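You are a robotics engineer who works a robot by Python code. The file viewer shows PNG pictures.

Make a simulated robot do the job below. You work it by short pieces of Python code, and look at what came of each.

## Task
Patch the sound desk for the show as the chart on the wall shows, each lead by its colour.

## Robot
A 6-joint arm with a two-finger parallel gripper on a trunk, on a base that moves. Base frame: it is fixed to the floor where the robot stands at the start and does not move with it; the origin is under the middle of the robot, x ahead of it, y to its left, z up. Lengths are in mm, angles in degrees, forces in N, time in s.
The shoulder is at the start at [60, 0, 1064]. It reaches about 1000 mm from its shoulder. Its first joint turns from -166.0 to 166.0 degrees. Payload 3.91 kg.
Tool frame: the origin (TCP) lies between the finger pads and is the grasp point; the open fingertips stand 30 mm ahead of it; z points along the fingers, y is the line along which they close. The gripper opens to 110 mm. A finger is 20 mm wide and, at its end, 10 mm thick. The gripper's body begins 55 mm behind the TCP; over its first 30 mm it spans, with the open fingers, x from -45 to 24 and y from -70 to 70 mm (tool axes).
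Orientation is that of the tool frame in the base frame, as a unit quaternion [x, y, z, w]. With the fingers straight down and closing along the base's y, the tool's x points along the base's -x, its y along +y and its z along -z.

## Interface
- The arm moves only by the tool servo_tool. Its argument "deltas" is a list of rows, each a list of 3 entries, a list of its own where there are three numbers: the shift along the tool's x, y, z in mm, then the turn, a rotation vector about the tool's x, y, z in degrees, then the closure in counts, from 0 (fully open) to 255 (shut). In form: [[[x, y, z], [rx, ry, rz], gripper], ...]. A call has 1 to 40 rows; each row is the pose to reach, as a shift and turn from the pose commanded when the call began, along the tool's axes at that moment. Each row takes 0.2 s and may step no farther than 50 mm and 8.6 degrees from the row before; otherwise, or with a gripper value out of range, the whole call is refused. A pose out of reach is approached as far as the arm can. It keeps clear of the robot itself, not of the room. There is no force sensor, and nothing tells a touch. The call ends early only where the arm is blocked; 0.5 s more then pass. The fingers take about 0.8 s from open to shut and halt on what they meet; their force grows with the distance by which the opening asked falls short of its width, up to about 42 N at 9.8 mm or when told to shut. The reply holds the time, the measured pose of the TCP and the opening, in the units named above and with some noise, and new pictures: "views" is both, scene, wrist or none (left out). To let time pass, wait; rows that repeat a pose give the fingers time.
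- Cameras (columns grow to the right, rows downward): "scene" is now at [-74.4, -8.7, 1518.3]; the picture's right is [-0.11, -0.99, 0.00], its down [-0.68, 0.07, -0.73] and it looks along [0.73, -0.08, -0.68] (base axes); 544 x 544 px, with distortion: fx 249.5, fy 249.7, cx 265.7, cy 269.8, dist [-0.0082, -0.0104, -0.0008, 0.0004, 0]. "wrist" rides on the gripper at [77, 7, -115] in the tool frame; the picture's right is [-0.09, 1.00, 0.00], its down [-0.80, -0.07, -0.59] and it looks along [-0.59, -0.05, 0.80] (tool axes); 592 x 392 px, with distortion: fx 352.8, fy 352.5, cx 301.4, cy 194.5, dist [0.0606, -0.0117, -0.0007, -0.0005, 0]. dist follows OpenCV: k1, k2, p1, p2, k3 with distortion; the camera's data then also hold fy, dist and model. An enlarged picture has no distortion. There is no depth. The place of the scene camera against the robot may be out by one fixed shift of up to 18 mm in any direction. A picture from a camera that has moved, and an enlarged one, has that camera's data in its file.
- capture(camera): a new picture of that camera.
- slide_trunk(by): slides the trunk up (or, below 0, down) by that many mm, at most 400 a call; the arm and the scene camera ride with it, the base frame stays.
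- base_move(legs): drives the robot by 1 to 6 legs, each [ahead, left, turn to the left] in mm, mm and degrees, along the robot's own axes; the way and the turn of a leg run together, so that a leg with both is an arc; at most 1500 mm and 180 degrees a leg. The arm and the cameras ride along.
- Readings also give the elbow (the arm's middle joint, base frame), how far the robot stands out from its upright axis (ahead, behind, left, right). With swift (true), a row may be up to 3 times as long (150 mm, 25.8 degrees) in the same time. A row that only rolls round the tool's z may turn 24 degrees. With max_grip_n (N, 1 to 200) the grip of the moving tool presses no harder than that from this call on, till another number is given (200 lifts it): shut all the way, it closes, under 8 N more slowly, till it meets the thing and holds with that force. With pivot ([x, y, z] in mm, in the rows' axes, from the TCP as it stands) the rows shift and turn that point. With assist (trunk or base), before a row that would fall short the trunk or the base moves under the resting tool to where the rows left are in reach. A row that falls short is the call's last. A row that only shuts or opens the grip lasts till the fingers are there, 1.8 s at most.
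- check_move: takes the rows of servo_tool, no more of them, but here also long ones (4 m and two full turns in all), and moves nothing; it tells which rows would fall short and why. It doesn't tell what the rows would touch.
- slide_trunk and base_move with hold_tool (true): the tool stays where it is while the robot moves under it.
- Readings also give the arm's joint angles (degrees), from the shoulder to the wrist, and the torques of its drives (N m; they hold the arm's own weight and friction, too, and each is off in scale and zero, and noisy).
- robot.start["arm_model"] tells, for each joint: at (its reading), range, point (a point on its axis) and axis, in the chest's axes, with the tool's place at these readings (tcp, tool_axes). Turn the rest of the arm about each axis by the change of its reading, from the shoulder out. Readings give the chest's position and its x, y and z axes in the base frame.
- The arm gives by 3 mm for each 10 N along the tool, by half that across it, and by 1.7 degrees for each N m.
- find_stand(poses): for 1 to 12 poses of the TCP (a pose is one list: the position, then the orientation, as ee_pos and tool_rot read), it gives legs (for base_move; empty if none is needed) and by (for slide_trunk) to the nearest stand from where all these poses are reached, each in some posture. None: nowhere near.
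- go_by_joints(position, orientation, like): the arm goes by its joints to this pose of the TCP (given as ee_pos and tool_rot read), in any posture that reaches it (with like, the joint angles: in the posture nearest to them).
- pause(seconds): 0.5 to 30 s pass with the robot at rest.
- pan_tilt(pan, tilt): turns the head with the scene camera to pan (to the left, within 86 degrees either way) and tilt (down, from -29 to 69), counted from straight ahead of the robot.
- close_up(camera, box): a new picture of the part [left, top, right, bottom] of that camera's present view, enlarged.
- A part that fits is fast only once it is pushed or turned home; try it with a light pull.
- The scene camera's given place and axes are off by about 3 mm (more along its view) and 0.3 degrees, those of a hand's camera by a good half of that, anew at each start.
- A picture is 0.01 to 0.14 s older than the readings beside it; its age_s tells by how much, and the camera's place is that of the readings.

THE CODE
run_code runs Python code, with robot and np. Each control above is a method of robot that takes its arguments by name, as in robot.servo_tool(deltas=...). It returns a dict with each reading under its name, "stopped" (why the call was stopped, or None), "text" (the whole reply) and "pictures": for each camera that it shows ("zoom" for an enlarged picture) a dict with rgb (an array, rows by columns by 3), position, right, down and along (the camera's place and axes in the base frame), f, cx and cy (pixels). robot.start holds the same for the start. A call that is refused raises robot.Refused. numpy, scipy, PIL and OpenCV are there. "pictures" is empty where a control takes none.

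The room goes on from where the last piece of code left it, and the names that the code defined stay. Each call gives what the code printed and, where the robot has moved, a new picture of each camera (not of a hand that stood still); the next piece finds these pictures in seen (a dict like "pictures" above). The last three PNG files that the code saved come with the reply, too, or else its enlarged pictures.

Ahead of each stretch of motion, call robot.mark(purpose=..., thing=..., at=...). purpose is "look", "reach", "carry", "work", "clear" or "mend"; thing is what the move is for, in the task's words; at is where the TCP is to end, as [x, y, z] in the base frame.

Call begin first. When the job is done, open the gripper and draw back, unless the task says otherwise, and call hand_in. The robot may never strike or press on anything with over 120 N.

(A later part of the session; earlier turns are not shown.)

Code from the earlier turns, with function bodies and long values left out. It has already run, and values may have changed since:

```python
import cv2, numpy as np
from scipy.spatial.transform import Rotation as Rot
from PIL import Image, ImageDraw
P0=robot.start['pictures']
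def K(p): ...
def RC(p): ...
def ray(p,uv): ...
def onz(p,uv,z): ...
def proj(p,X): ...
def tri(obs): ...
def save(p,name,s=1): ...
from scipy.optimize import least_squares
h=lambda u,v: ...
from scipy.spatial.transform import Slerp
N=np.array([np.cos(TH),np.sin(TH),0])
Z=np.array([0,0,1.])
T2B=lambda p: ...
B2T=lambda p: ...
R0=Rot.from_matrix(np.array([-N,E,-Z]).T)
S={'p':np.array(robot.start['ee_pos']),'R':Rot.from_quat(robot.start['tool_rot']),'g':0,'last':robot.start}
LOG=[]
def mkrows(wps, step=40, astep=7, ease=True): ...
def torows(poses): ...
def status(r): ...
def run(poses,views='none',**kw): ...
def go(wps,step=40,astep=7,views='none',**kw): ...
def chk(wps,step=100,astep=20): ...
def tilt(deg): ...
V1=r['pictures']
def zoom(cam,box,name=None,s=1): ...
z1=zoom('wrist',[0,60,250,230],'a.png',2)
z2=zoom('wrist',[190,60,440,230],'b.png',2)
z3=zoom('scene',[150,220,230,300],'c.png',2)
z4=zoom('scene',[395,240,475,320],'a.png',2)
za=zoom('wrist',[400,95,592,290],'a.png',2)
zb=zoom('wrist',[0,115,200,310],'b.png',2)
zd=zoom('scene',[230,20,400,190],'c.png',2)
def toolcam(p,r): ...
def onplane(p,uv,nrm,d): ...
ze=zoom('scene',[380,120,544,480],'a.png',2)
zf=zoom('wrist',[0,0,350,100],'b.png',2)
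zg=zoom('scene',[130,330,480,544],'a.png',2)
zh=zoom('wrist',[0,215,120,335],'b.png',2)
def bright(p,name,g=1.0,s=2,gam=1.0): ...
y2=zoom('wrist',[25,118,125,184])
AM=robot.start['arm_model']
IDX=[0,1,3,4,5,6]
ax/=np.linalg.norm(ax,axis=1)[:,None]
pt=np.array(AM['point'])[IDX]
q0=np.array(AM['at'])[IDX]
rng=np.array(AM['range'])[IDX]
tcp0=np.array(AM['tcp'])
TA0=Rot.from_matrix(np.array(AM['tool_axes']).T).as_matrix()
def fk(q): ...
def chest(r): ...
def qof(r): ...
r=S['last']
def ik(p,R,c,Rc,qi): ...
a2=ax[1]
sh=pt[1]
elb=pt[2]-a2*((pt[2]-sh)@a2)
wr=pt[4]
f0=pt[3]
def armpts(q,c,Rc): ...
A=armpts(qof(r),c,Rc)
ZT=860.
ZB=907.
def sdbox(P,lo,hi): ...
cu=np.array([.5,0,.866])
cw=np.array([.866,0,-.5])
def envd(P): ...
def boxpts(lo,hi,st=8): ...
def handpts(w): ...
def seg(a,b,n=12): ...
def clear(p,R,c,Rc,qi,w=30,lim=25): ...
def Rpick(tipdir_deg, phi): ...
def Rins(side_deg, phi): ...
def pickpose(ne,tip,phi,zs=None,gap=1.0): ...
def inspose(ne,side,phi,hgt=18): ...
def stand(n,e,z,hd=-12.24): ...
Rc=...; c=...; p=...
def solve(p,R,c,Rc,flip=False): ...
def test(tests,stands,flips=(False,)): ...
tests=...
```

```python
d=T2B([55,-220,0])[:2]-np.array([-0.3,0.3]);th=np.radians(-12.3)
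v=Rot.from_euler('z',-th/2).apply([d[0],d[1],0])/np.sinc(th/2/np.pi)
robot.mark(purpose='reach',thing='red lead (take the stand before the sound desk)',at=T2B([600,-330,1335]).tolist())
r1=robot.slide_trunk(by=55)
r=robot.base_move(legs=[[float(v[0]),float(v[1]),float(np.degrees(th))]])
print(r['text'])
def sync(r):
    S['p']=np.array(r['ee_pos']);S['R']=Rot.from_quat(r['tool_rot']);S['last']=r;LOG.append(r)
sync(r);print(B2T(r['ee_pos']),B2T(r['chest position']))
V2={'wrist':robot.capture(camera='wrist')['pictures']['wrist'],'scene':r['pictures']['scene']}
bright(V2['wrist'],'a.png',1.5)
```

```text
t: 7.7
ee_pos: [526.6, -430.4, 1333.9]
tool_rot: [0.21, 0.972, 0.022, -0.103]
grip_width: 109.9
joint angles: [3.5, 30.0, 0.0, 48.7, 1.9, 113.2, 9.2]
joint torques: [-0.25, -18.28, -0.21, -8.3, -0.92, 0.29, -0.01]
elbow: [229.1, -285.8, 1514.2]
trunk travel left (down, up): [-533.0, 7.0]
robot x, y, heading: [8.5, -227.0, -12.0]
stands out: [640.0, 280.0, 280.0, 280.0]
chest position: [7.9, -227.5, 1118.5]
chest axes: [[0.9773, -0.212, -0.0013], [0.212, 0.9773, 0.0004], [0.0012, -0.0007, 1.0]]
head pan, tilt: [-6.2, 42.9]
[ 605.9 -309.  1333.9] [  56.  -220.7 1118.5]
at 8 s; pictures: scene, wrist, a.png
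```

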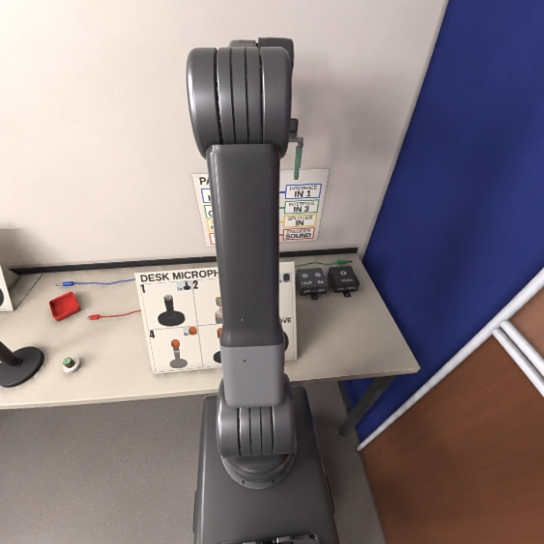

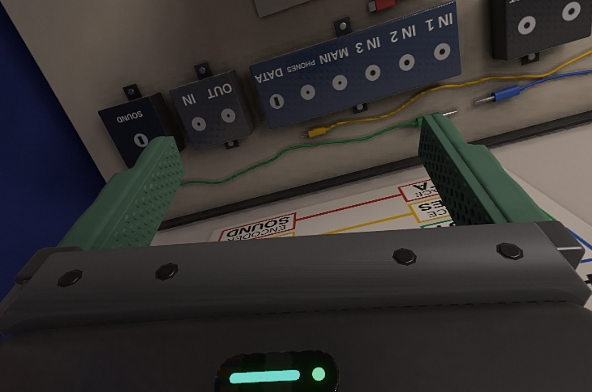

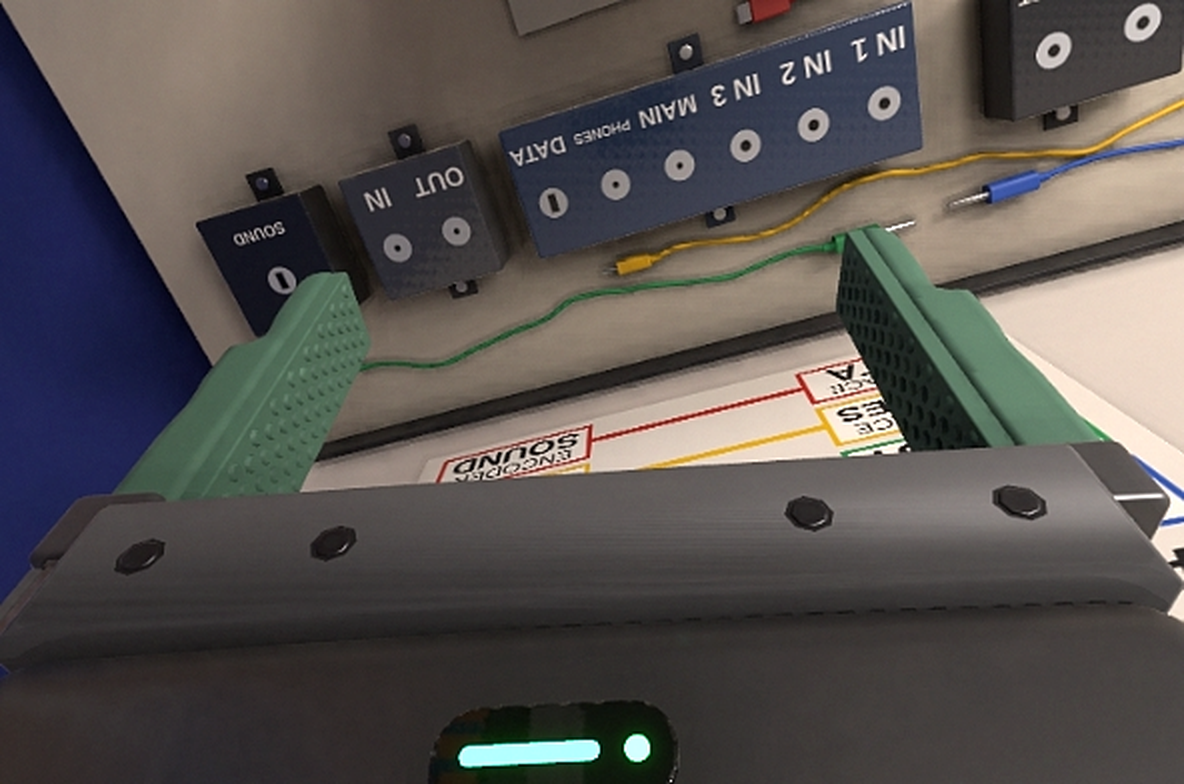

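```python
from scipy.ndimage import map_coordinates, gaussian_filter
def gray(p): return p['rgb'].astype(float).mean(2)
def sample(p,X,img=None):
    uv=proj(p,X.reshape(-1,3));img=gray(p) if img is None else img
    return map_coordinates(img,[uv[:,1],uv[:,0]],order=1,cval=np.nan).reshape(X.shape[:-1])
def ring(p,XT,rad=11.,it=4,w0=5,dbg=False):
    # fit the light ring's rim on the plane of XT; returns centre on that plane (T frame), radius, rms, inliers
    c=np.array(XT,float);an=np.linspace(0,2*np.pi,180,endpoint=False);D=np.c_[np.cos(an),np.sin(an),0*an]
    img=gaussian_filter(gray(p),0.7)
    for k in range(it):
        wd=[w0,2.5,1.5,1.0,1.0][k];rr=np.arange(rad-wd,rad+wd,.04)
        I=sample(p,T2B(c+D[:,None,:]*rr[None,:,None]),img)
        g=-np.gradient(gaussian_filter(np.nan_to_num(I),(0,3)),axis=1);g[np.isnan(I).any(1)]=0
        j=g.argmax(1);gm=g.max(1);ok=gm>0.35*np.percentile(gm,75)
        P=(c+D*rr[j][:,None])[ok][:,:2]
        f=least_squares(lambda x:np.linalg.norm(P-x[:2],axis=1)-x[2],[c[0],c[1],rad],loss='cauchy',f_scale=[.5,.2,.1,.08,.08][k]);c[:2]=f.x[:2];rad=f.x[2]
    inl=np.abs(f.fun)<.25
    return c,rad,f.fun[inl].std(),inl.sum()
def zat(X,half=50,cam='wrist',ref=None,name=None,g=1.5):
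    ref=ref or robot.capture(camera=cam)['pictures'][cam]
    u,v=proj(ref,X);H,W=ref['rgb'].shape[:2];hv=half*H/W
    u=np.clip(u,half,W-half);v=np.clip(v,hv,H-hv)
    z=zoom(cam,[u-half,v-hv,u+half,v+hv])
    if name: bright(z,name,g)
    return z
SK={'HOST':(639,50),'GUEST':(638,-4),'IN1':(637,-116),'IN2':(636,-166),'IN3':(635,-216),'MAIN':(634,-266),'PHONES':(633,-316),'DATA':(632,-366),'OUT':(632,-455),'SPL':(632,-505),'SOUND':(632,-605)}
man={'HOST':(1143,22),'GUEST':(1054,50),'IN1':(885,103),'IN2':(814,125),'IN3':(746,145),'MAIN':(680,165),'PHONES':(616,184),'DATA':(553,203),'OUT':(456,231),'SPL':(398,248),'SOUND':(282,280)}
OBS={k:[] for k in SK}
np.set_printoptions(precision=2,suppress=True)
for k in SK:
    X=onz(V2['wrist'],h(*man[k]),ZB);z=zat(X,ref=V2['wrist']);c,rad,rms,n=ring(z,B2T(X));print(k,'V2',c,round(rad,2),round(rms,2),n)
    OBS[k].append(('V2',z,proj(z,T2B(c))))
for k,p,uv in[('HOST',z2,(642,347)),('GUEST',z2,(467,357)),('IN1',z1,(963,379)),('MAIN',y2,(978,354)),('PHONES',y2,(588,377)),('DATA',y2,(200,400))]:
    c,rad,rms,n=ring(p,B2T(onz(p,h(*uv),ZB)));OBS[k].append(('V1',p,proj(p,T2B(c))))
    X,e=tri([(o[1],o[2]) for o in OBS[k]]);print(k,'V1',c,round(rad,2),round(rms,2),n,'tri',B2T(X),e)
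X,e=tri([(V1['wrist'],h(252,184)),(V2['wrist'],h(686,52))]);print('screw',B2T(X),e)
X,e=tri([(zf,h(110,243)),(V2['wrist'],h(520,35))]);print('plate',B2T(X),e)
zk=zoom('wrist',[180,150,460,260]);bright(zk,'a.png',1.5)
zl=zoom('wrist',[250,0,450,150]);bright(zl,'b.png',1.5)
```

```text
HOST V2 [639.26  48.31 907.  ] 10.97 0.04 180
GUEST V2 [638.27  -6.5  907.  ] 11.01 0.03 180
IN1 V2 [ 636.4  -118.42  907.  ] 11.06 0.04 180
IN2 V2 [ 635.52 -168.24  907.  ] 11.02 0.03 180
IN3 V2 [ 634.66 -218.03  907.  ] 11.02 0.04 180
MAIN V2 [ 633.8  -267.81  907.  ] 11.02 0.03 180
PHONES V2 [ 632.92 -317.59  907.  ] 11.02 0.03 180
DATA V2 [ 632.09 -367.27  907.  ] 10.98 0.05 180
OUT V2 [ 630.69 -447.03  907.  ] 11.03 0.03 180
SPL V2 [ 629.85 -496.82  907.  ] 11.03 0.03 180
SOUND V2 [ 628.11 -596.41  907.  ] 11.03 0.04 180
HOST V1 [640.15  50.27 907.  ] 10.98 0.09 176 tri [640.27  50.24 904.07] [0.63, 0.63]
GUEST V1 [639.32  -4.67 907.  ] 11.03 0.08 179 tri [639.3   -4.99 904.36] [0.69, 0.69]
IN1 V1 [ 637.48 -116.69  907.  ] 11.06 0.1 179 tri [ 637.39 -117.52  904.57] [0.7, 0.7]
MAIN V1 [ 635.23 -266.24  907.  ] 11.04 0.03 180 tri [ 634.88 -267.57  904.99] [0.85, 0.85]
PHONES V1 [ 634.44 -316.12  907.  ] 11.05 0.03 180 tri [ 633.99 -317.5   905.21] [0.88, 0.88]
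DATA V1 [ 633.66 -365.93  907.  ] 11.01 0.05 180 tri [ 633.14 -367.32  905.44] [0.89, 0.89]
screw [ 563.   -241.21  864.17] [0.92, 0.92]
plate [ 515.64 -357.15  865.92] [0.85, 0.85]
at 8 s; pictures: a.png, b.png
```

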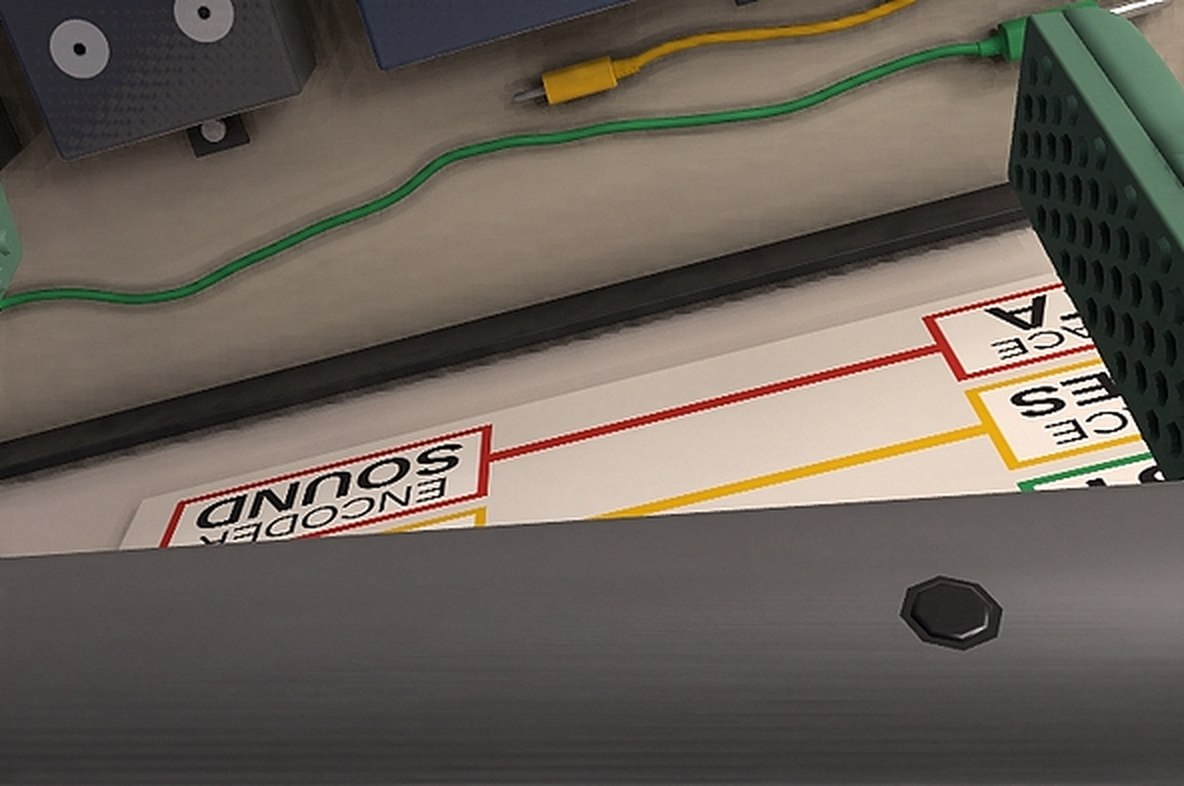

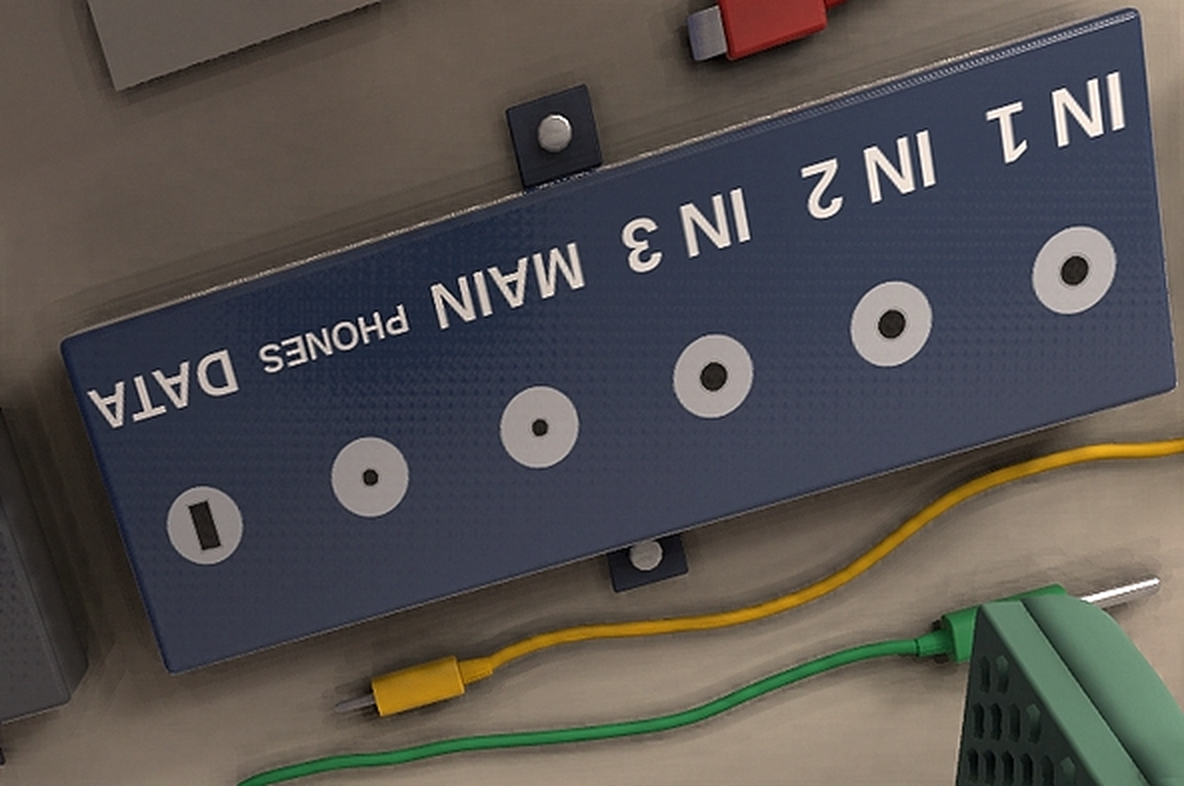

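```python
ZB=905.
SKP={k:B2T(onz(OBS[k][0][1],OBS[k][0][2],ZB))+np.array([.5,.6,0]) for k in OBS};print(SKP)
zs2=zoom('scene',[280,215,370,305],'a.png',2)
ob=[]
for k,p,uv in[('SOUND',z4,(698,425)),('SPL',z4,(307,394))]:
    c,rad,rms,n=ring(p,B2T(onz(p,h(*uv),913)));print(k,c,rad,rms,n);a=(p,proj(p,T2B(c)))
    c,rad,rms,n=ring(zs2,c);print(k,c,rad,rms,n);b=(zs2,proj(zs2,T2B(c)))
    X,e=tri([a,b]);print(B2T(X),e,B2T(X)-SKP[k])
# box heights
for a,b in[((z1,(1040,160)),(z1,(1008,185))),((z1,(1083,445)),(z1,(1058,488)))]:
    top=onz(b[0],h(*b[1]),ZB);o,v=ray(a[0],h(*a[1]));t=((top-o)[:2]@v[:2])/(v[:2]@v[:2]);print('bottom',B2T(o+v*t),B2T(top))
top=onz(zk,h(302,92),ZB)
for uv in[(0,443),(1005,182),(0,480),(1020,222)]:print('rail',B2T(onz(zk,h(*uv),860)))
for nn in(795,800,805,810):print(nn,B2T(onplane(zk,h(143,499),N,nn)),B2T(onplane(zk,h(1050,275),N,nn)),B2T(onplane(zh,h(200,315),N,nn)),B2T(onplane(ze,h(583,341),N,nn)))
```

```text
{'HOST': array([640.01,  50.05, 905.  ]), 'GUEST': array([639.02,  -4.94, 905.  ]), 'IN1': array([ 637.14, -117.23,  905.  ]), 'IN2': array([ 636.26, -167.22,  905.  ]), 'IN3': array([ 635.4 , -217.17,  905.  ]), 'MAIN': array([ 634.53, -267.12,  905.  ]), 'PHONES': array([ 633.65, -317.06,  905.  ]), 'DATA': array([ 632.82, -366.92,  905.  ]), 'OUT': array([ 631.41, -446.94,  905.  ]), 'SPL': array([ 630.57, -496.9 ,  905.  ]), 'SOUND': array([ 628.82, -596.82,  905.  ])}
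SOUND [ 637.35 -599.89  913.  ] 11.052703919781178 0.10839721121819654 169
SOUND [ 636.69 -602.32  913.  ] 11.085260383424073 0.11309774343205765 160
[ 644.2  -606.1   906.32] [0.67, 0.67] [15.38 -9.27  1.32]
SPL [ 638.73 -500.06  913.  ] 11.09630088834454 0.0906265497983843 166
SPL [ 638.02 -502.52  913.  ] 11.055711291136973 0.09373071330051205 179
[ 645.66 -505.27  906.23] [0.69, 0.69] [15.09 -8.37  1.23]
bottom [579.55 -92.48 858.19] [579.65 -92.42 905.  ]
bottom [676.81 -93.22 860.74] [676.81 -93.22 905.  ]
rail [ 792.09 -622.86  860.  ]
rail [ 799.25 -166.43  860.  ]
rail [ 809.75 -631.15  860.  ]
rail [ 818.54 -163.34  860.  ]
795 [ 795.   -529.16  951.44] [ 795.   -179.18  965.79] [ 795.   -419.19  953.42] [ 795.   -526.17  959.84]
800 [ 800.   -534.1   940.77] [ 800.   -176.81  955.42] [ 800.   -427.03  945.6 ] [ 800.   -529.06  956.6 ]
805 [ 805.   -539.04  930.1 ] [ 805.   -174.45  945.05] [ 805.   -434.86  937.77] [ 805.   -531.96  953.37]
810 [ 810.   -543.98  919.43] [ 810.   -172.08  934.68] [ 810.   -442.7   929.95] [ 810.   -534.85  950.14]
at 8 s; pictures: a.png
```

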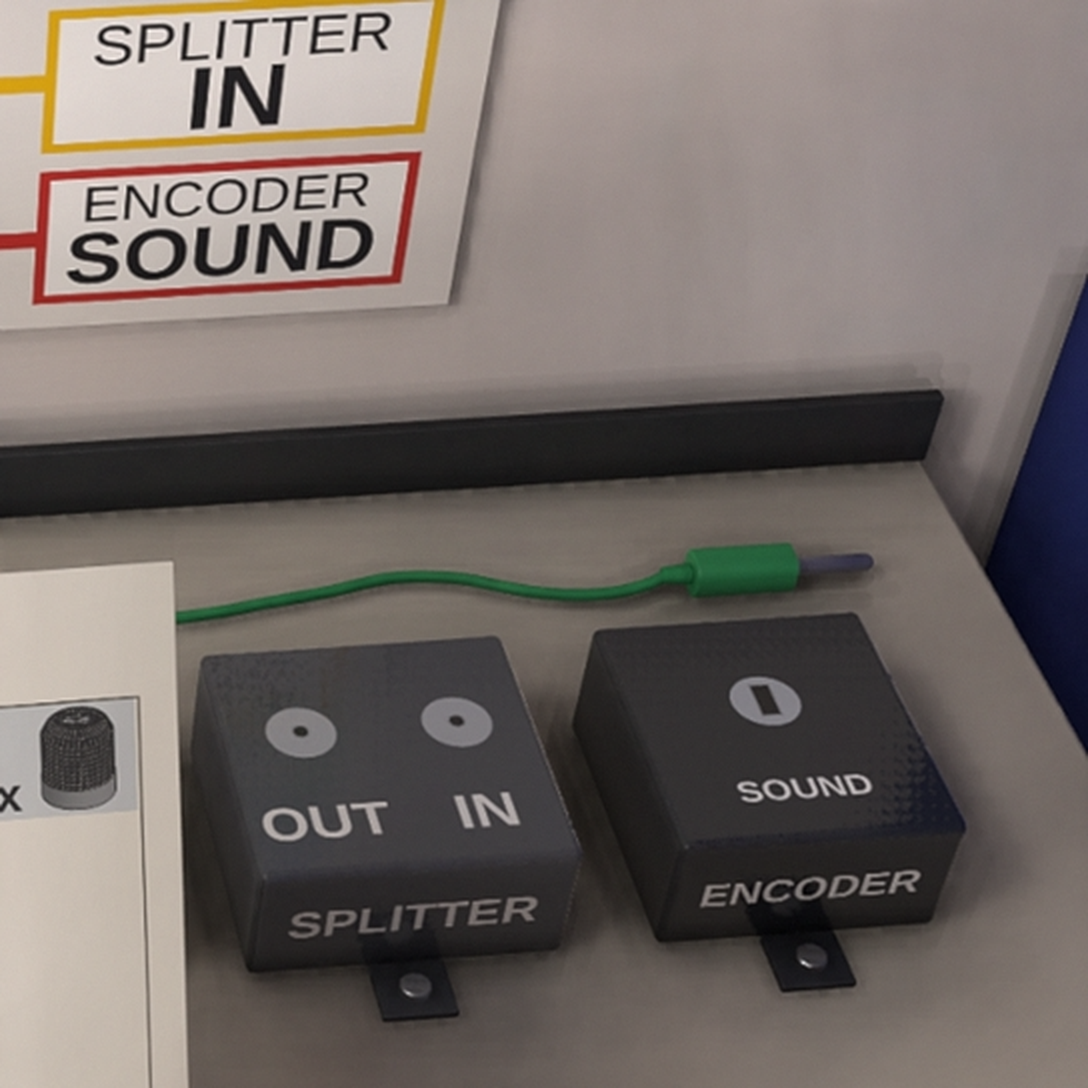

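```python
def envd(P):
    Q=P-np.array([328,0,860.]);Q[:,0]-=0.006*P[:,1];C=np.c_[Q@cu,Q[:,1],Q@cw]
    n=P[:,0]-0.01735*P[:,1];Pr=np.c_[n,P[:,1],P[:,2]]
    d={'card':sdbox(C,[0,-362,-4],[302,64,3]),'wall':np.where(P[:,2]>892,805,802)-n,'side':P[:,1]+750,
     'table':sdbox(P,[260,-722,830],[803,2000,ZT]),
     'stage':sdbox(Pr,[581,-32,800],[679,78,ZB]),'iface':sdbox(Pr,[581,-392,800],[679,-92,ZB]),'split':sdbox(Pr,[581,-522,800],[679,-422,ZB]),'enc':sdbox(Pr,[581,-642,800],[679,-552,ZB]),
     'dish':sdbox(P,[550,372,800],[685,495,892]),'mic':sdbox(P,[325,405,800],[450,530,1060]),'part':sdbox(P,[355,290,800],[397,332,915]),'card2':sdbox(P,[600,555,800],[803,1000,1130])}
    for k,(x,hh) in PLUGGED.items(): d['plug'+k]=sdbox(P,[x[0]-9,x[1]-9,800],[x[0]+9,x[1]+9,ZB+hh])
    return d
PLUGGED={}
cnt=lambda w:int(round(255*(1-w/110)))
def pathchk(poses,lim=25,every=1,wmin=12):
    r=S['last'];c,Rc=chest(r);q=qof(r);res={};Q=[]
    for i,(p,R,g) in enumerate(poses):
        q,o=clear(p,R,c,Rc,q,w=max(wmin,110*(1-g/255)),lim=lim);Q.append(q)
        for k,v in o.items():
            if k not in res or (v<res[k][0])!=(k=='UNREACH'): res[k]=(float(v),i)
    Q=np.array(Q);print(len(poses),'rows',res);print(' qend',Q[-1].round(0),'min',Q.min(0).round(0),'max',Q.max(0).round(0),'maxstep',np.abs(np.diff(np.vstack([qof(r),Q]),axis=0)).max(0).round(0),'min|q5|',np.abs(Q[:,4]).min().round(0))
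    return Q
from scipy.interpolate import CubicSpline, PchipInterpolator
def smooth(wps,step=42,astep=7.5,rin=2,rout=3):
    # a flowing path through waypoints (pos,R,grip), eased at both ends
    P=np.array([S['p']]+[w[0] for w in wps],float);Rs=Rot.concatenate([S['R']]+[w[1] for w in wps]);G=[S['g']]+[w[2] for w in wps]
    L=[0]
    for i in range(1,len(P)): L.append(L[-1]+max(np.linalg.norm(P[i]-P[i-1])/step,np.degrees((Rs[i-1].inv()*Rs[i]).magnitude())/astep,1e-2))
    tt=np.linspace(0,L[-1],400)
    fp=PchipInterpolator(L,P) if len(P)>2 else (lambda t:P[0]+np.outer(t,P[1]-P[0])/L[-1])
    PP=fp(tt);RR=Slerp(L,Rs)(tt)
    ds=np.maximum(np.linalg.norm(np.diff(PP,axis=0),axis=1)/step,np.degrees((RR[:-1].inv()*RR[1:]).magnitude())/astep);s=np.r_[0,np.cumsum(ds+1e-9)]
    n=1
    while True:
        w=np.minimum(1,np.minimum((np.arange(n)+1)/(rin+1),(n-np.arange(n))/(rout+1)))
        if w.sum()>=s[-1]:break
        n+=1
    t=np.interp(np.cumsum(w)/w.sum()*s[-1],s,tt);t[-1]=L[-1];t=np.clip(t,0,L[-1])
    PP=fp(t);RR=Slerp(L,Rs)(t)
    return [(PP[i],RR[i],int(round(np.interp(t[i],L,G)))) for i in range(n)]
print(B2T(onz(V1['wrist'],h(1018,101),866)),B2T(onz(z3,h(612,766),867))-np.array([15,-9,1]))
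pg,Rg=pickpose((554,303),89,55)
hov=pg-Rg.apply([0,0,45])+Z*35
mid=Slerp([0,1],Rot.concatenate([S['R'],Rg]))
path=smooth([(T2B([600,-30,1300]),mid(.4),cnt(80)),(T2B([575,200,1120]),mid(.85),cnt(45)),(hov,Rg,cnt(36))])
Q=pathchk(path,35);print(clear(pg,Rg,*chest(S['last']),Q[-1],lim=35))
```

```text
[552.95 308.69 866.  ] [548.36 315.07 866.  ]
21 rows {'LIMIT': (1.0, 0), 'wrist-card': (32.1, 18), 'fore-card': (20.6, 20)}
 qend [-36.  58.  74.  81.  41.  64.] min [-36.  30.  48.   3.  41.  12.] max [  2.  58.  74.  81. 115.  86.] maxstep [3. 4. 3. 6. 7. 9.] min|q5| 41.0
(array([-38.35,  66.23,  68.05,  85.58,  39.35,  60.64]), {'finger-table': 1.0, 'body-table': 21.1, 'fore-card': -5.8})
at 8 s; pictures: none, as the robot has not moved
```

```python
c,Rc=chest(S['last'])
for phi in(42,45,48,50):
    for tip in(89,95):
        p,R=pickpose((553,307),tip,phi);q=solve(p,R,c,Rc);print(phi,tip,clear(p,R,c,Rc,q,lim=40))
    p,R=inspose(SKP['SOUND'],89,phi,14);q=solve(p,R,c,Rc);print('  SOUND',clear(p,R,c,Rc,q,lim=40))
    p,R=inspose(SKP['DATA'],-91,phi,14);q=solve(p,R,c,Rc);print('  DATA',clear(p,R,c,Rc,q,lim=40))
```

```text
42 89 (array([-44.35,  63.93,  65.35,  59.63,  32.91,  88.57]), {'finger-table': 1.0, 'fore-card': 35.0})
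42 95 (array([-43.51,  64.9 ,  62.98,  57.57,  38.2 ,  85.85]), {'finger-table': 1.0, 'fore-card': 33.5})
  SOUND (array([ 19.91,  61.23,  87.1 , -78.38,  45.93, 136.39]), {'finger-enc': -0.5, 'cam-split': 18.1, 'fore-card': 2.1})
  DATA (array([  27.29,   63.6 ,   61.6 ,   42.1 ,   83.19, -132.52]), {'finger-iface': -0.5, 'finger-split': 31.9, 'cam-split': 20.1, 'cam-enc': 27.2})
45 89 (array([-43.02,  64.26,  65.94,  66.19,  33.65,  81.67]), {'finger-table': 1.0, 'body-table': 36.4, 'fore-card': 25.2})
45 95 (array([-42.26,  65.27,  63.46,  63.11,  39.  ,  80.15]), {'finger-table': 1.0, 'body-table': 36.4, 'fore-card': 24.8})
  SOUND (array([ 20.23,  60.46,  86.51, -74.25,  43.99, 132.32]), {'finger-enc': -0.1, 'cam-split': 26.7, 'fore-card': 7.0})
  DATA (array([  26.47,   62.39,   62.83,   40.26,   80.73, -131.7 ]), {'finger-iface': -0.1, 'finger-split': 33.5, 'cam-split': 28.0, 'cam-enc': 33.8})
48 89 (array([-41.69,  64.73,  66.51,  72.5 ,  34.84,  74.98]), {'finger-table': 1.0, 'body-table': 31.9, 'fore-card': 15.5})
48 95 (array([-41.01,  65.77,  63.89,  68.43,  40.16,  74.65]), {'finger-table': 1.0, 'body-table': 31.9, 'fore-card': 16.4})
  SOUND (array([ 20.55,  59.78,  85.75, -69.64,  42.33, 127.79]), {'finger-enc': 0.2, 'cam-split': 35.3, 'fore-card': 12.6})
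  DATA (array([  25.59,   61.2 ,   64.06,   38.37,   78.25, -130.75]), {'finger-iface': 0.2, 'finger-split': 34.9, 'cam-split': 36.1})
50 89 (array([-40.82,  65.12,  66.88,  76.49,  35.86,  70.73]), {'finger-table': 1.0, 'body-table': 28.8, 'fore-card': 9.3})
50 95 (array([-40.2 ,  66.17,  64.16,  71.81,  41.11,  71.14]), {'finger-table': 1.0, 'body-table': 28.8, 'fore-card': 11.2})
  SOUND (array([ 20.76,  59.37,  85.14, -66.3 ,  41.42, 124.52]), {'finger-enc': 0.5, 'fore-card': 16.6})
  DATA (array([  24.98,   60.44,   64.89,   37.09,   76.61, -130.05]), {'finger-iface': 0.5, 'finger-split': 35.8})
at 8 s; pictures: none, as the robot has not moved
```

```python
PHI=47
pg,Rg=pickpose((553,305),89,PHI)
hov=pg-Rg.apply([0,0,25])+Z*45
mid=Slerp([0,1],Rot.concatenate([S['R'],Rg]))
path=smooth([(T2B([600,-30,1270]),mid(.45),cnt(80)),(T2B([575,200,1100]),mid(.87),cnt(45)),(hov,Rg,cnt(36))])
Q=pathchk(path,35)
robot.mark(purpose='reach',thing='red lead, left plug',at=pg.tolist())
r=run(path,views='both');V3=r['pictures']
zr3=zat(T2B([553,308,865]),50,name='a.png',g=1.2)
zs3=zoom('scene',[40,150,240,350],'b.png',2)
```

```text
21 rows {'LIMIT': (1.0, 0)}
 qend [-41.  57.  70.  66.  36.  82.] min [-41.  30.  49.   3.  36.  12.] max [  2.  57.  71.  66. 114.  92.] maxstep [3. 4. 2. 5. 7. 9.] min|q5| 36.0
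t 13.1 stop None T [551.64 271.22 950.1 ] err [-0.78 -0.38 -0.72] rerr [ 0.05 -0.2   0.05] w 35.8 q [-40.9, 56.4, 0.0, 71.2, 66.3, 36.4, 81.4] tq [-0.07, -25.46, -0.51, -6.0, 0.14, 0.22, 0.08] chest [7.4, -226.1, 1118.2]
at 13 s; pictures: scene, wrist, a.png, b.png
```

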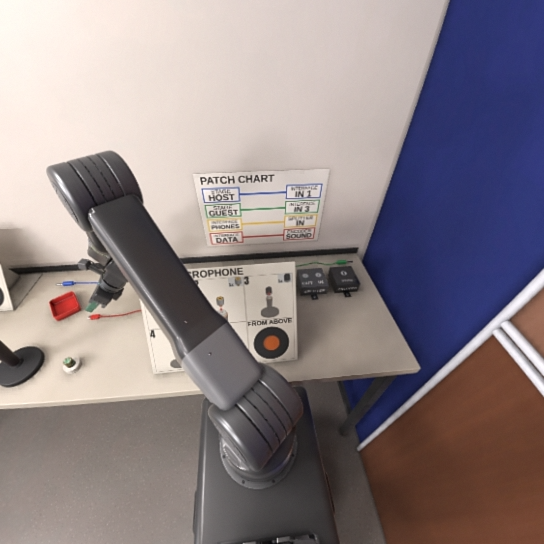

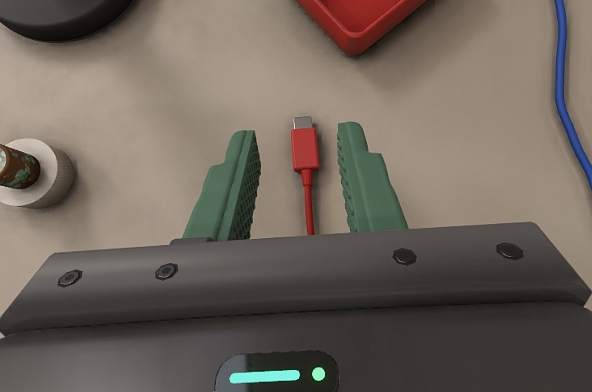

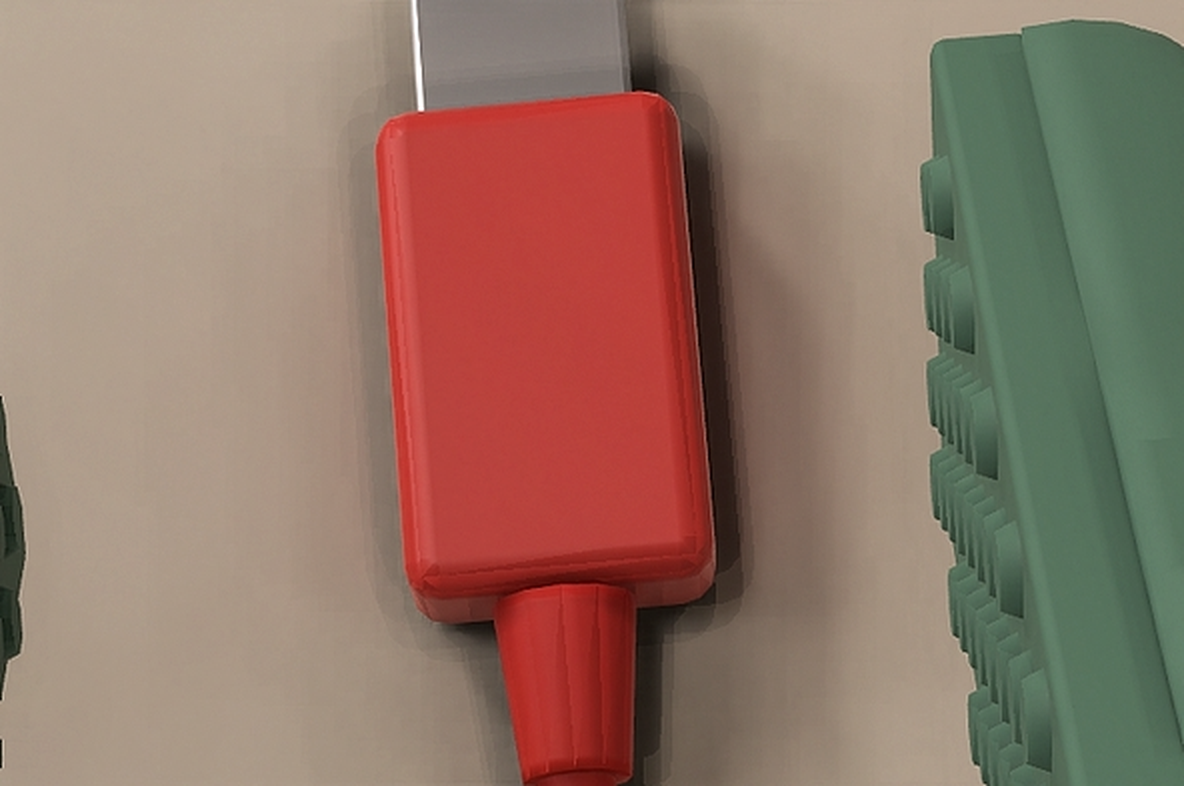

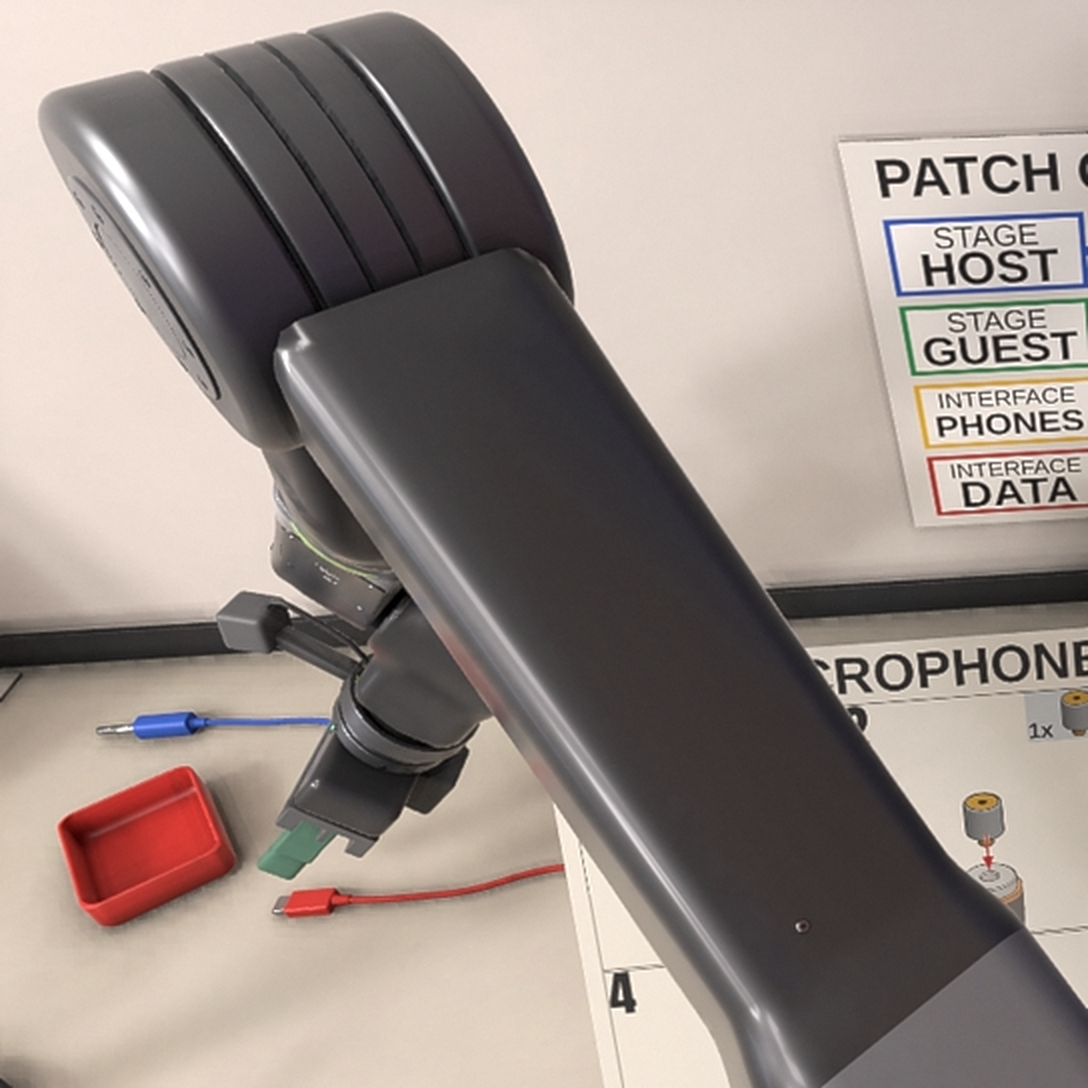

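```python
zs4=zoom('scene',[62,235,152,325])
SOFF=T2B([15,-9,1])
def fixs(p):
    q=dict(p);q['position']=p['position']-SOFF;return q
def tpose(r): return np.array(r['ee_pos']),Rot.from_quat(r['tool_rot'])
pm,Rm=tpose(S['last'])
im=Image.fromarray(zs4['rgb']).resize((1088,1088),Image.LANCZOS);d=ImageDraw.Draw(im)
def dline(d,p,A,B,col,s=2): 
    a=(proj(p,A)+.5)*s-.5;b=(proj(p,B)+.5)*s-.5;d.line([*a,*b],fill=col,width=1)
t2w=lambda x:pm+Rm.apply(x)
ps=fixs(zs4)
for x in(-45,24): dline(d,ps,t2w([x,0,-55]),t2w([x,0,-135]),(255,255,0))
dline(d,ps,t2w([0,0,30]),t2w([0,0,-205]),(0,255,255))
dline(d,ps,t2w([77,7,-115]),t2w([0,0,0]),(255,0,255))
im.save('a.png')
zr3=zat(T2B([553,312,866]),50,name='b.png',g=1.2)
print(toolcam(V3['wrist'],S['last'])['position'])
```

```text
[  77.48    5.65 -115.5 ]
at 13 s; pictures: a.png, b.png
```

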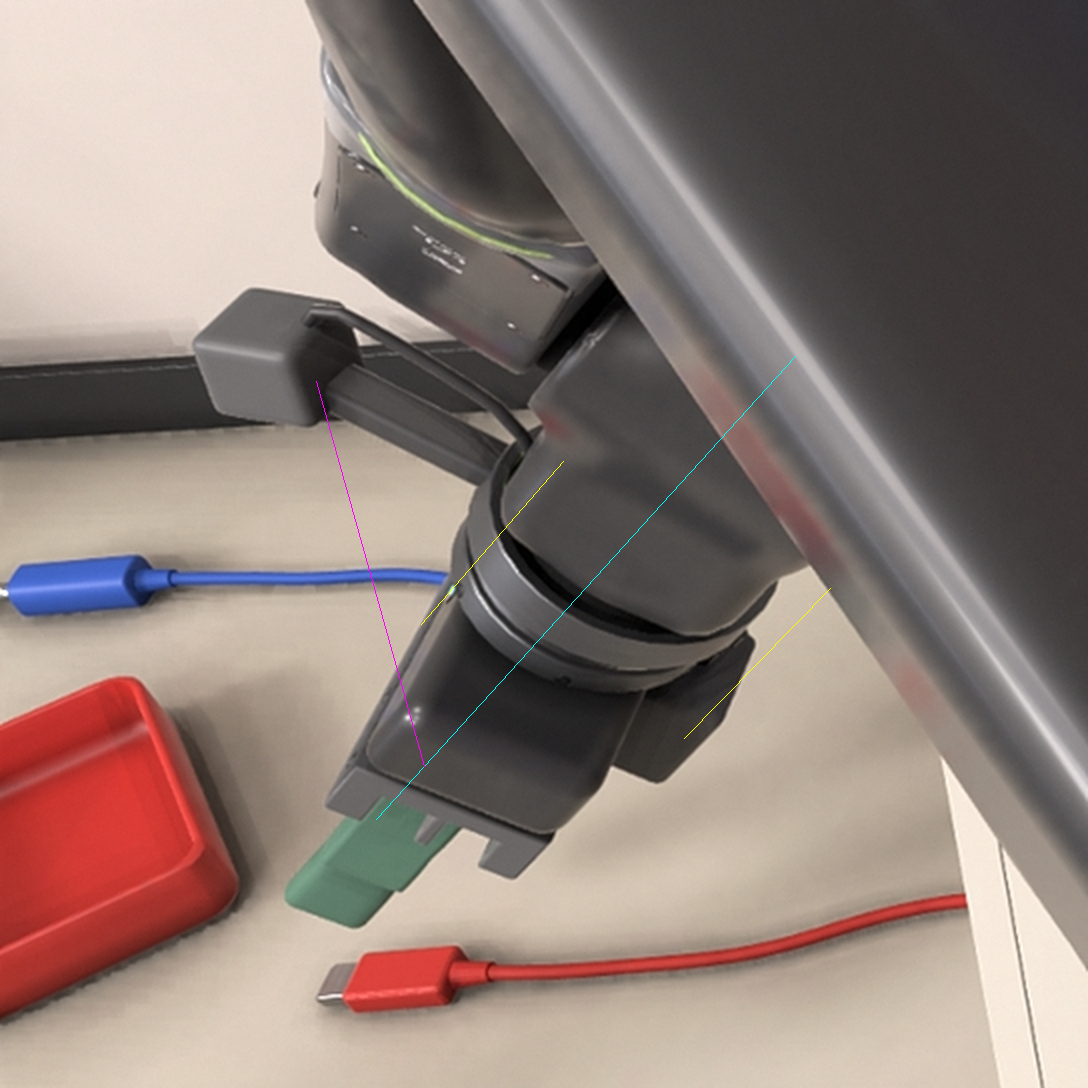

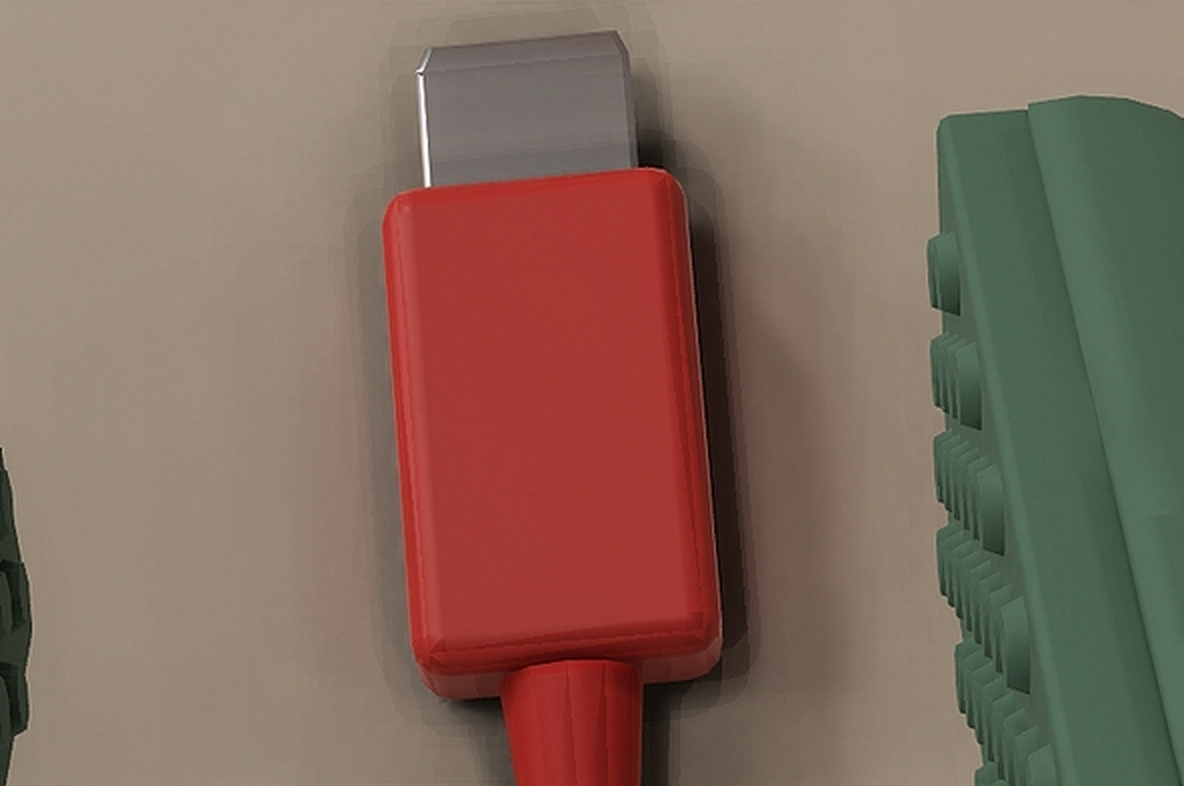

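```python
zfm=zoom('wrist',[200,105,300,171],'a.png',2)
zfp=zoom('wrist',[305,105,405,171],'b.png',2)
for p,r in[(P0['wrist'],robot.start),(V1['wrist'],LOG[0]),(V2['wrist'],LOG[1]),(V3['wrist'],LOG[2])]:
    q=toolcam(p,r);print(q['position'],RC(q).round(4).tolist())
print(S['R'].inv().apply(V3['wrist']['position']-S['p']),(S['R'].inv().as_matrix()@RC(V3['wrist'])).round(4).tolist())
```

```text
[  78.27    7.67 -116.17] [[-0.087, -0.8015, -0.5917], [0.9962, -0.0708, -0.0506], [-0.0013, -0.5939, 0.8045]]
[  77.18    6.9  -115.7 ] [[-0.0869, -0.8017, -0.5914], [0.9963, -0.0702, -0.0512], [-0.0004, -0.5937, 0.8047]]
[  78.4     5.39 -114.62] [[-0.0881, -0.8011, -0.5919], [0.996, -0.0705, -0.0527], [0.0005, -0.5944, 0.8043]]
[  77.48    5.65 -115.5 ] [[-0.088, -0.8005, -0.5929], [0.9961, -0.0707, -0.0522], [-0.0002, -0.5953, 0.8035]]
[  76.5     4.46 -115.43] [[-0.085, -0.8017, -0.5918], [0.9963, -0.0693, -0.0491], [-0.0016, -0.5938, 0.8046]]
at 13 s; pictures: a.png, b.png
```

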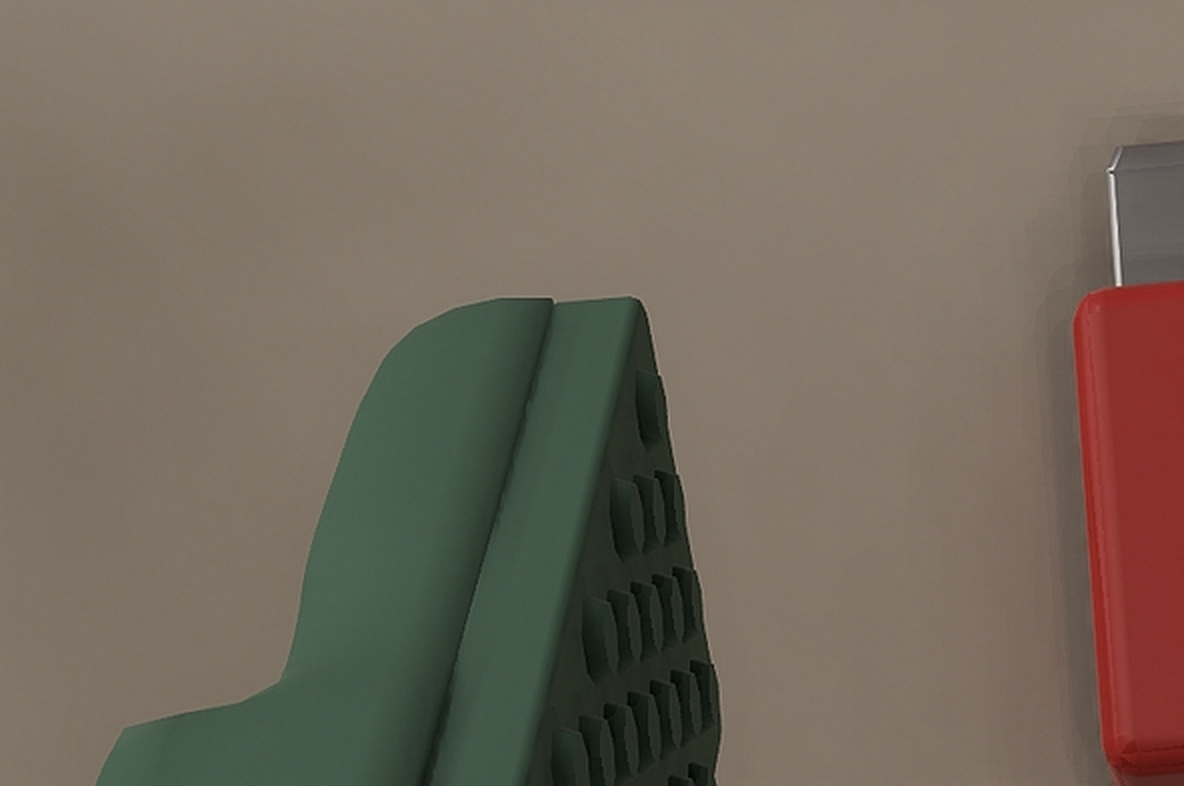

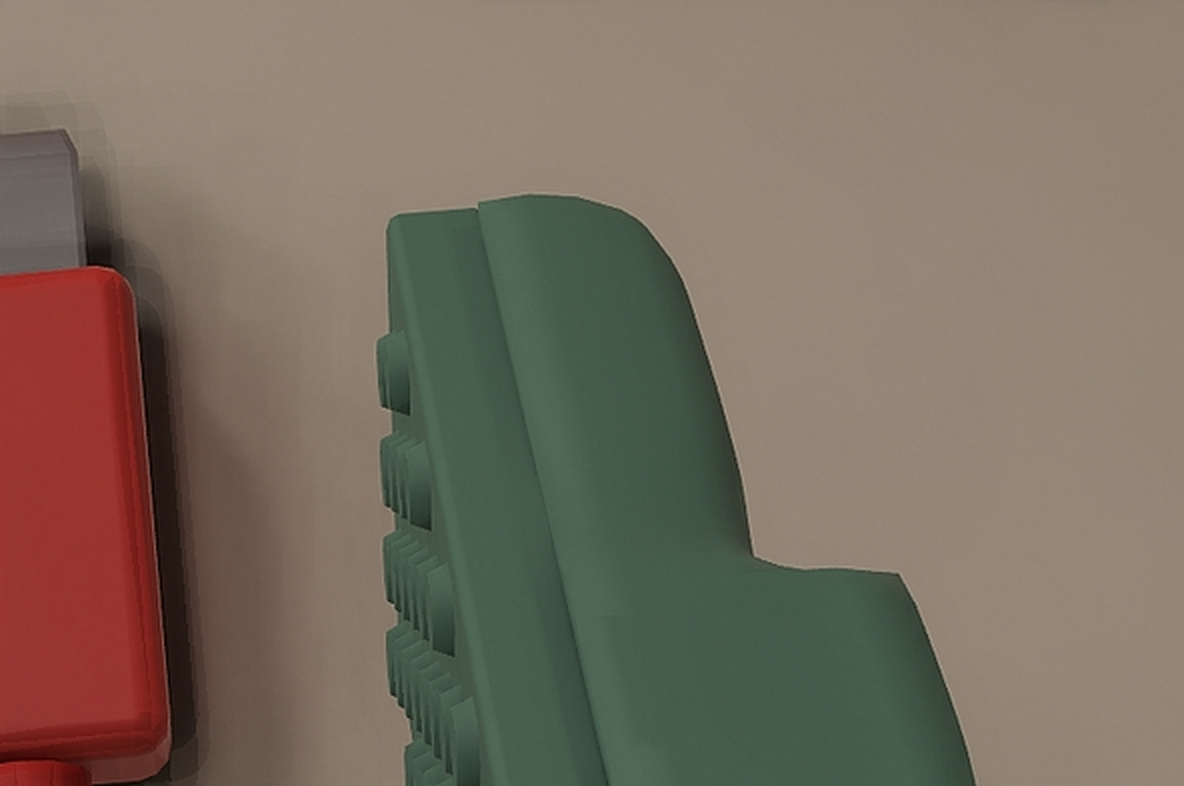

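```python
RCT=Rot.from_matrix(np.array([[-0.0875,-0.8012,-0.5920],[0.9962,-0.0706,-0.0517],[-0.0004,-0.5943,0.8043]])).as_matrix();TCT=np.array([77.5,6.5,-115.4])
def incam(p):
    q=dict(p);q['position']=TCT.copy();q['right'],q['down'],q['along']=RCT.T;return q
def camtool(p):
    R=Rot.from_matrix(RC(p)@RCT.T);return p['position']-R.apply(TCT),R
ob=[(za,(469,85),109.9/2,1),(zb,(691,85),109.9/2,-1),(zfp,(387,214),35.8/2,1),(zfm,(643,296),35.8/2,-1)]
def f(x):
    return np.concatenate([(proj(incam(p),[x[0],x[1]+sg*(w+x[3]),x[2]])-h(*uv))/p['f']*160 for p,uv,w,sg in ob])
sol=least_squares(f,[10,0,30,0]);print(sol.x,sol.fun)
ob=[(za,(451,240),109.9/2,1),(zb,(736,228),109.9/2,-1)]
x3=sol.x[3];s2=least_squares(lambda x:f(np.r_[x,x3]),[-10,0,30]);print(s2.x,s2.fun)
for zt in(858,860,862):
    print(zt,[B2T(onz(zr3,h(*uv),zt+dz)) for uv,dz in[((523,38),6),((530,177),9),((570,640),9),((384,230),5),((690,205),5),((412,650),5),((722,630),5)]])
print(tri([(zr3,h(523,38)),(V1['wrist'],h(1052,98))]),B2T(tri([(zr3,h(523,38)),(V1['wrist'],h(1052,98))])[0]))
```

```text
[ 7.92 -2.05 30.91  0.92] [-0.05 -0.06 -0.05  0.01  0.05  0.07  0.05 -0.01]
[-11.16  -2.1   30.33] [-0.01 -0.14  0.01  0.14]
858 [array([550.77, 333.72, 864.  ]), array([550.6 , 324.31, 867.  ]), array([550.71, 297.86, 867.  ]), array([542.08, 323.56, 863.  ]), array([559.28, 323.32, 863.  ]), array([541.9 , 299.18, 863.  ]), array([558.96, 298.72, 863.  ])]
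860 [array([550.82, 332.87, 866.  ]), array([550.65, 323.53, 869.  ]), array([550.76, 297.33, 869.  ]), array([542.21, 322.81, 865.  ]), array([559.26, 322.57, 865.  ]), array([542.03, 298.64, 865.  ]), array([558.94, 298.19, 865.  ])]
862 [array([550.87, 332.02, 868.  ]), array([550.7 , 322.75, 871.  ]), array([550.81, 296.79, 871.  ]), array([542.34, 322.05, 867.  ]), array([559.23, 321.81, 867.  ]), array([542.15, 298.1 , 867.  ]), array([558.91, 297.65, 867.  ])]
(array([609.39, 205.46, 869.83]), [1.56, 1.56]) [551.98 329.99 869.83]
at 13 s; pictures: none, as the robot has not moved
```

```python
HE=np.array([1.6,2.05,-0.8])
def fixw(p):
    if p.get('fixed'): return p
    q=dict(p);q['position']=p['position']+RC(p)@RCT.T@HE;q['fixed']=True;return q
def wtool(p): # tool pose from the camera's pose
    p=fixw(p);R=Rot.from_matrix(RC(p)@RCT.T);return p['position']-R.apply(TCT+HE),R
def intool(p):
    q=dict(p);q['position']=TCT+HE;q['right'],q['down'],q['along']=RCT.T;q['fixed']=True;return q
def track(p):
    pm,Rm=wtool(p);print('cam-tool err',B2T(pm-S['p']),np.degrees(B2T((Rm*S['R'].inv()).as_rotvec())));return pm,Rm
track(V3['wrist'])
ZT=861.;ZB=906.
pg,Rg=pickpose((552.7,305.6),89.9,PHI,gap=2.0)
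pg=pg+T2B([1.0,0.3,0])
path=smooth([(pg,Rg,cnt(30))],step=22,rin=1,rout=2)
pathchk(path)
r=run(path,views='wrist');V4=r['pictures'];track(V4['wrist'])
zr4=zoom('wrist',[235,85,375,178],'a.png',2)
```

```text
cam-tool err [-1.71 -0.62 -0.71] [ 0.02 -0.16  0.05]
5 rows {'finger-table': (2.0, 4), 'fore-card': (19.4, 4)}
 qend [-42.  64.  66.  70.  35.  77.] min [-42.  58.  66.  66.  35.  77.] max [-41.  64.  70.  70.  36.  82.] maxstep [0. 2. 1. 1. 0. 2.] min|q5| 35.0
t 14.9 stop None T [552.09 290.86 889.9 ] err [-1.59  0.08 -0.87] rerr [-0.23  0.14  0.26] w 31.2 q [-41.8, 64.1, 0.0, 66.6, 69.6, 35.6, 77.0] tq [-0.18, -26.48, -0.37, -5.29, 0.33, 0.1, -0.07] chest [7.5, -226.0, 1118.2]
cam-tool err [-2.06 -0.33 -0.18] [-0.24  0.11  0.29]
at 15 s; pictures: scene, wrist, a.png
```

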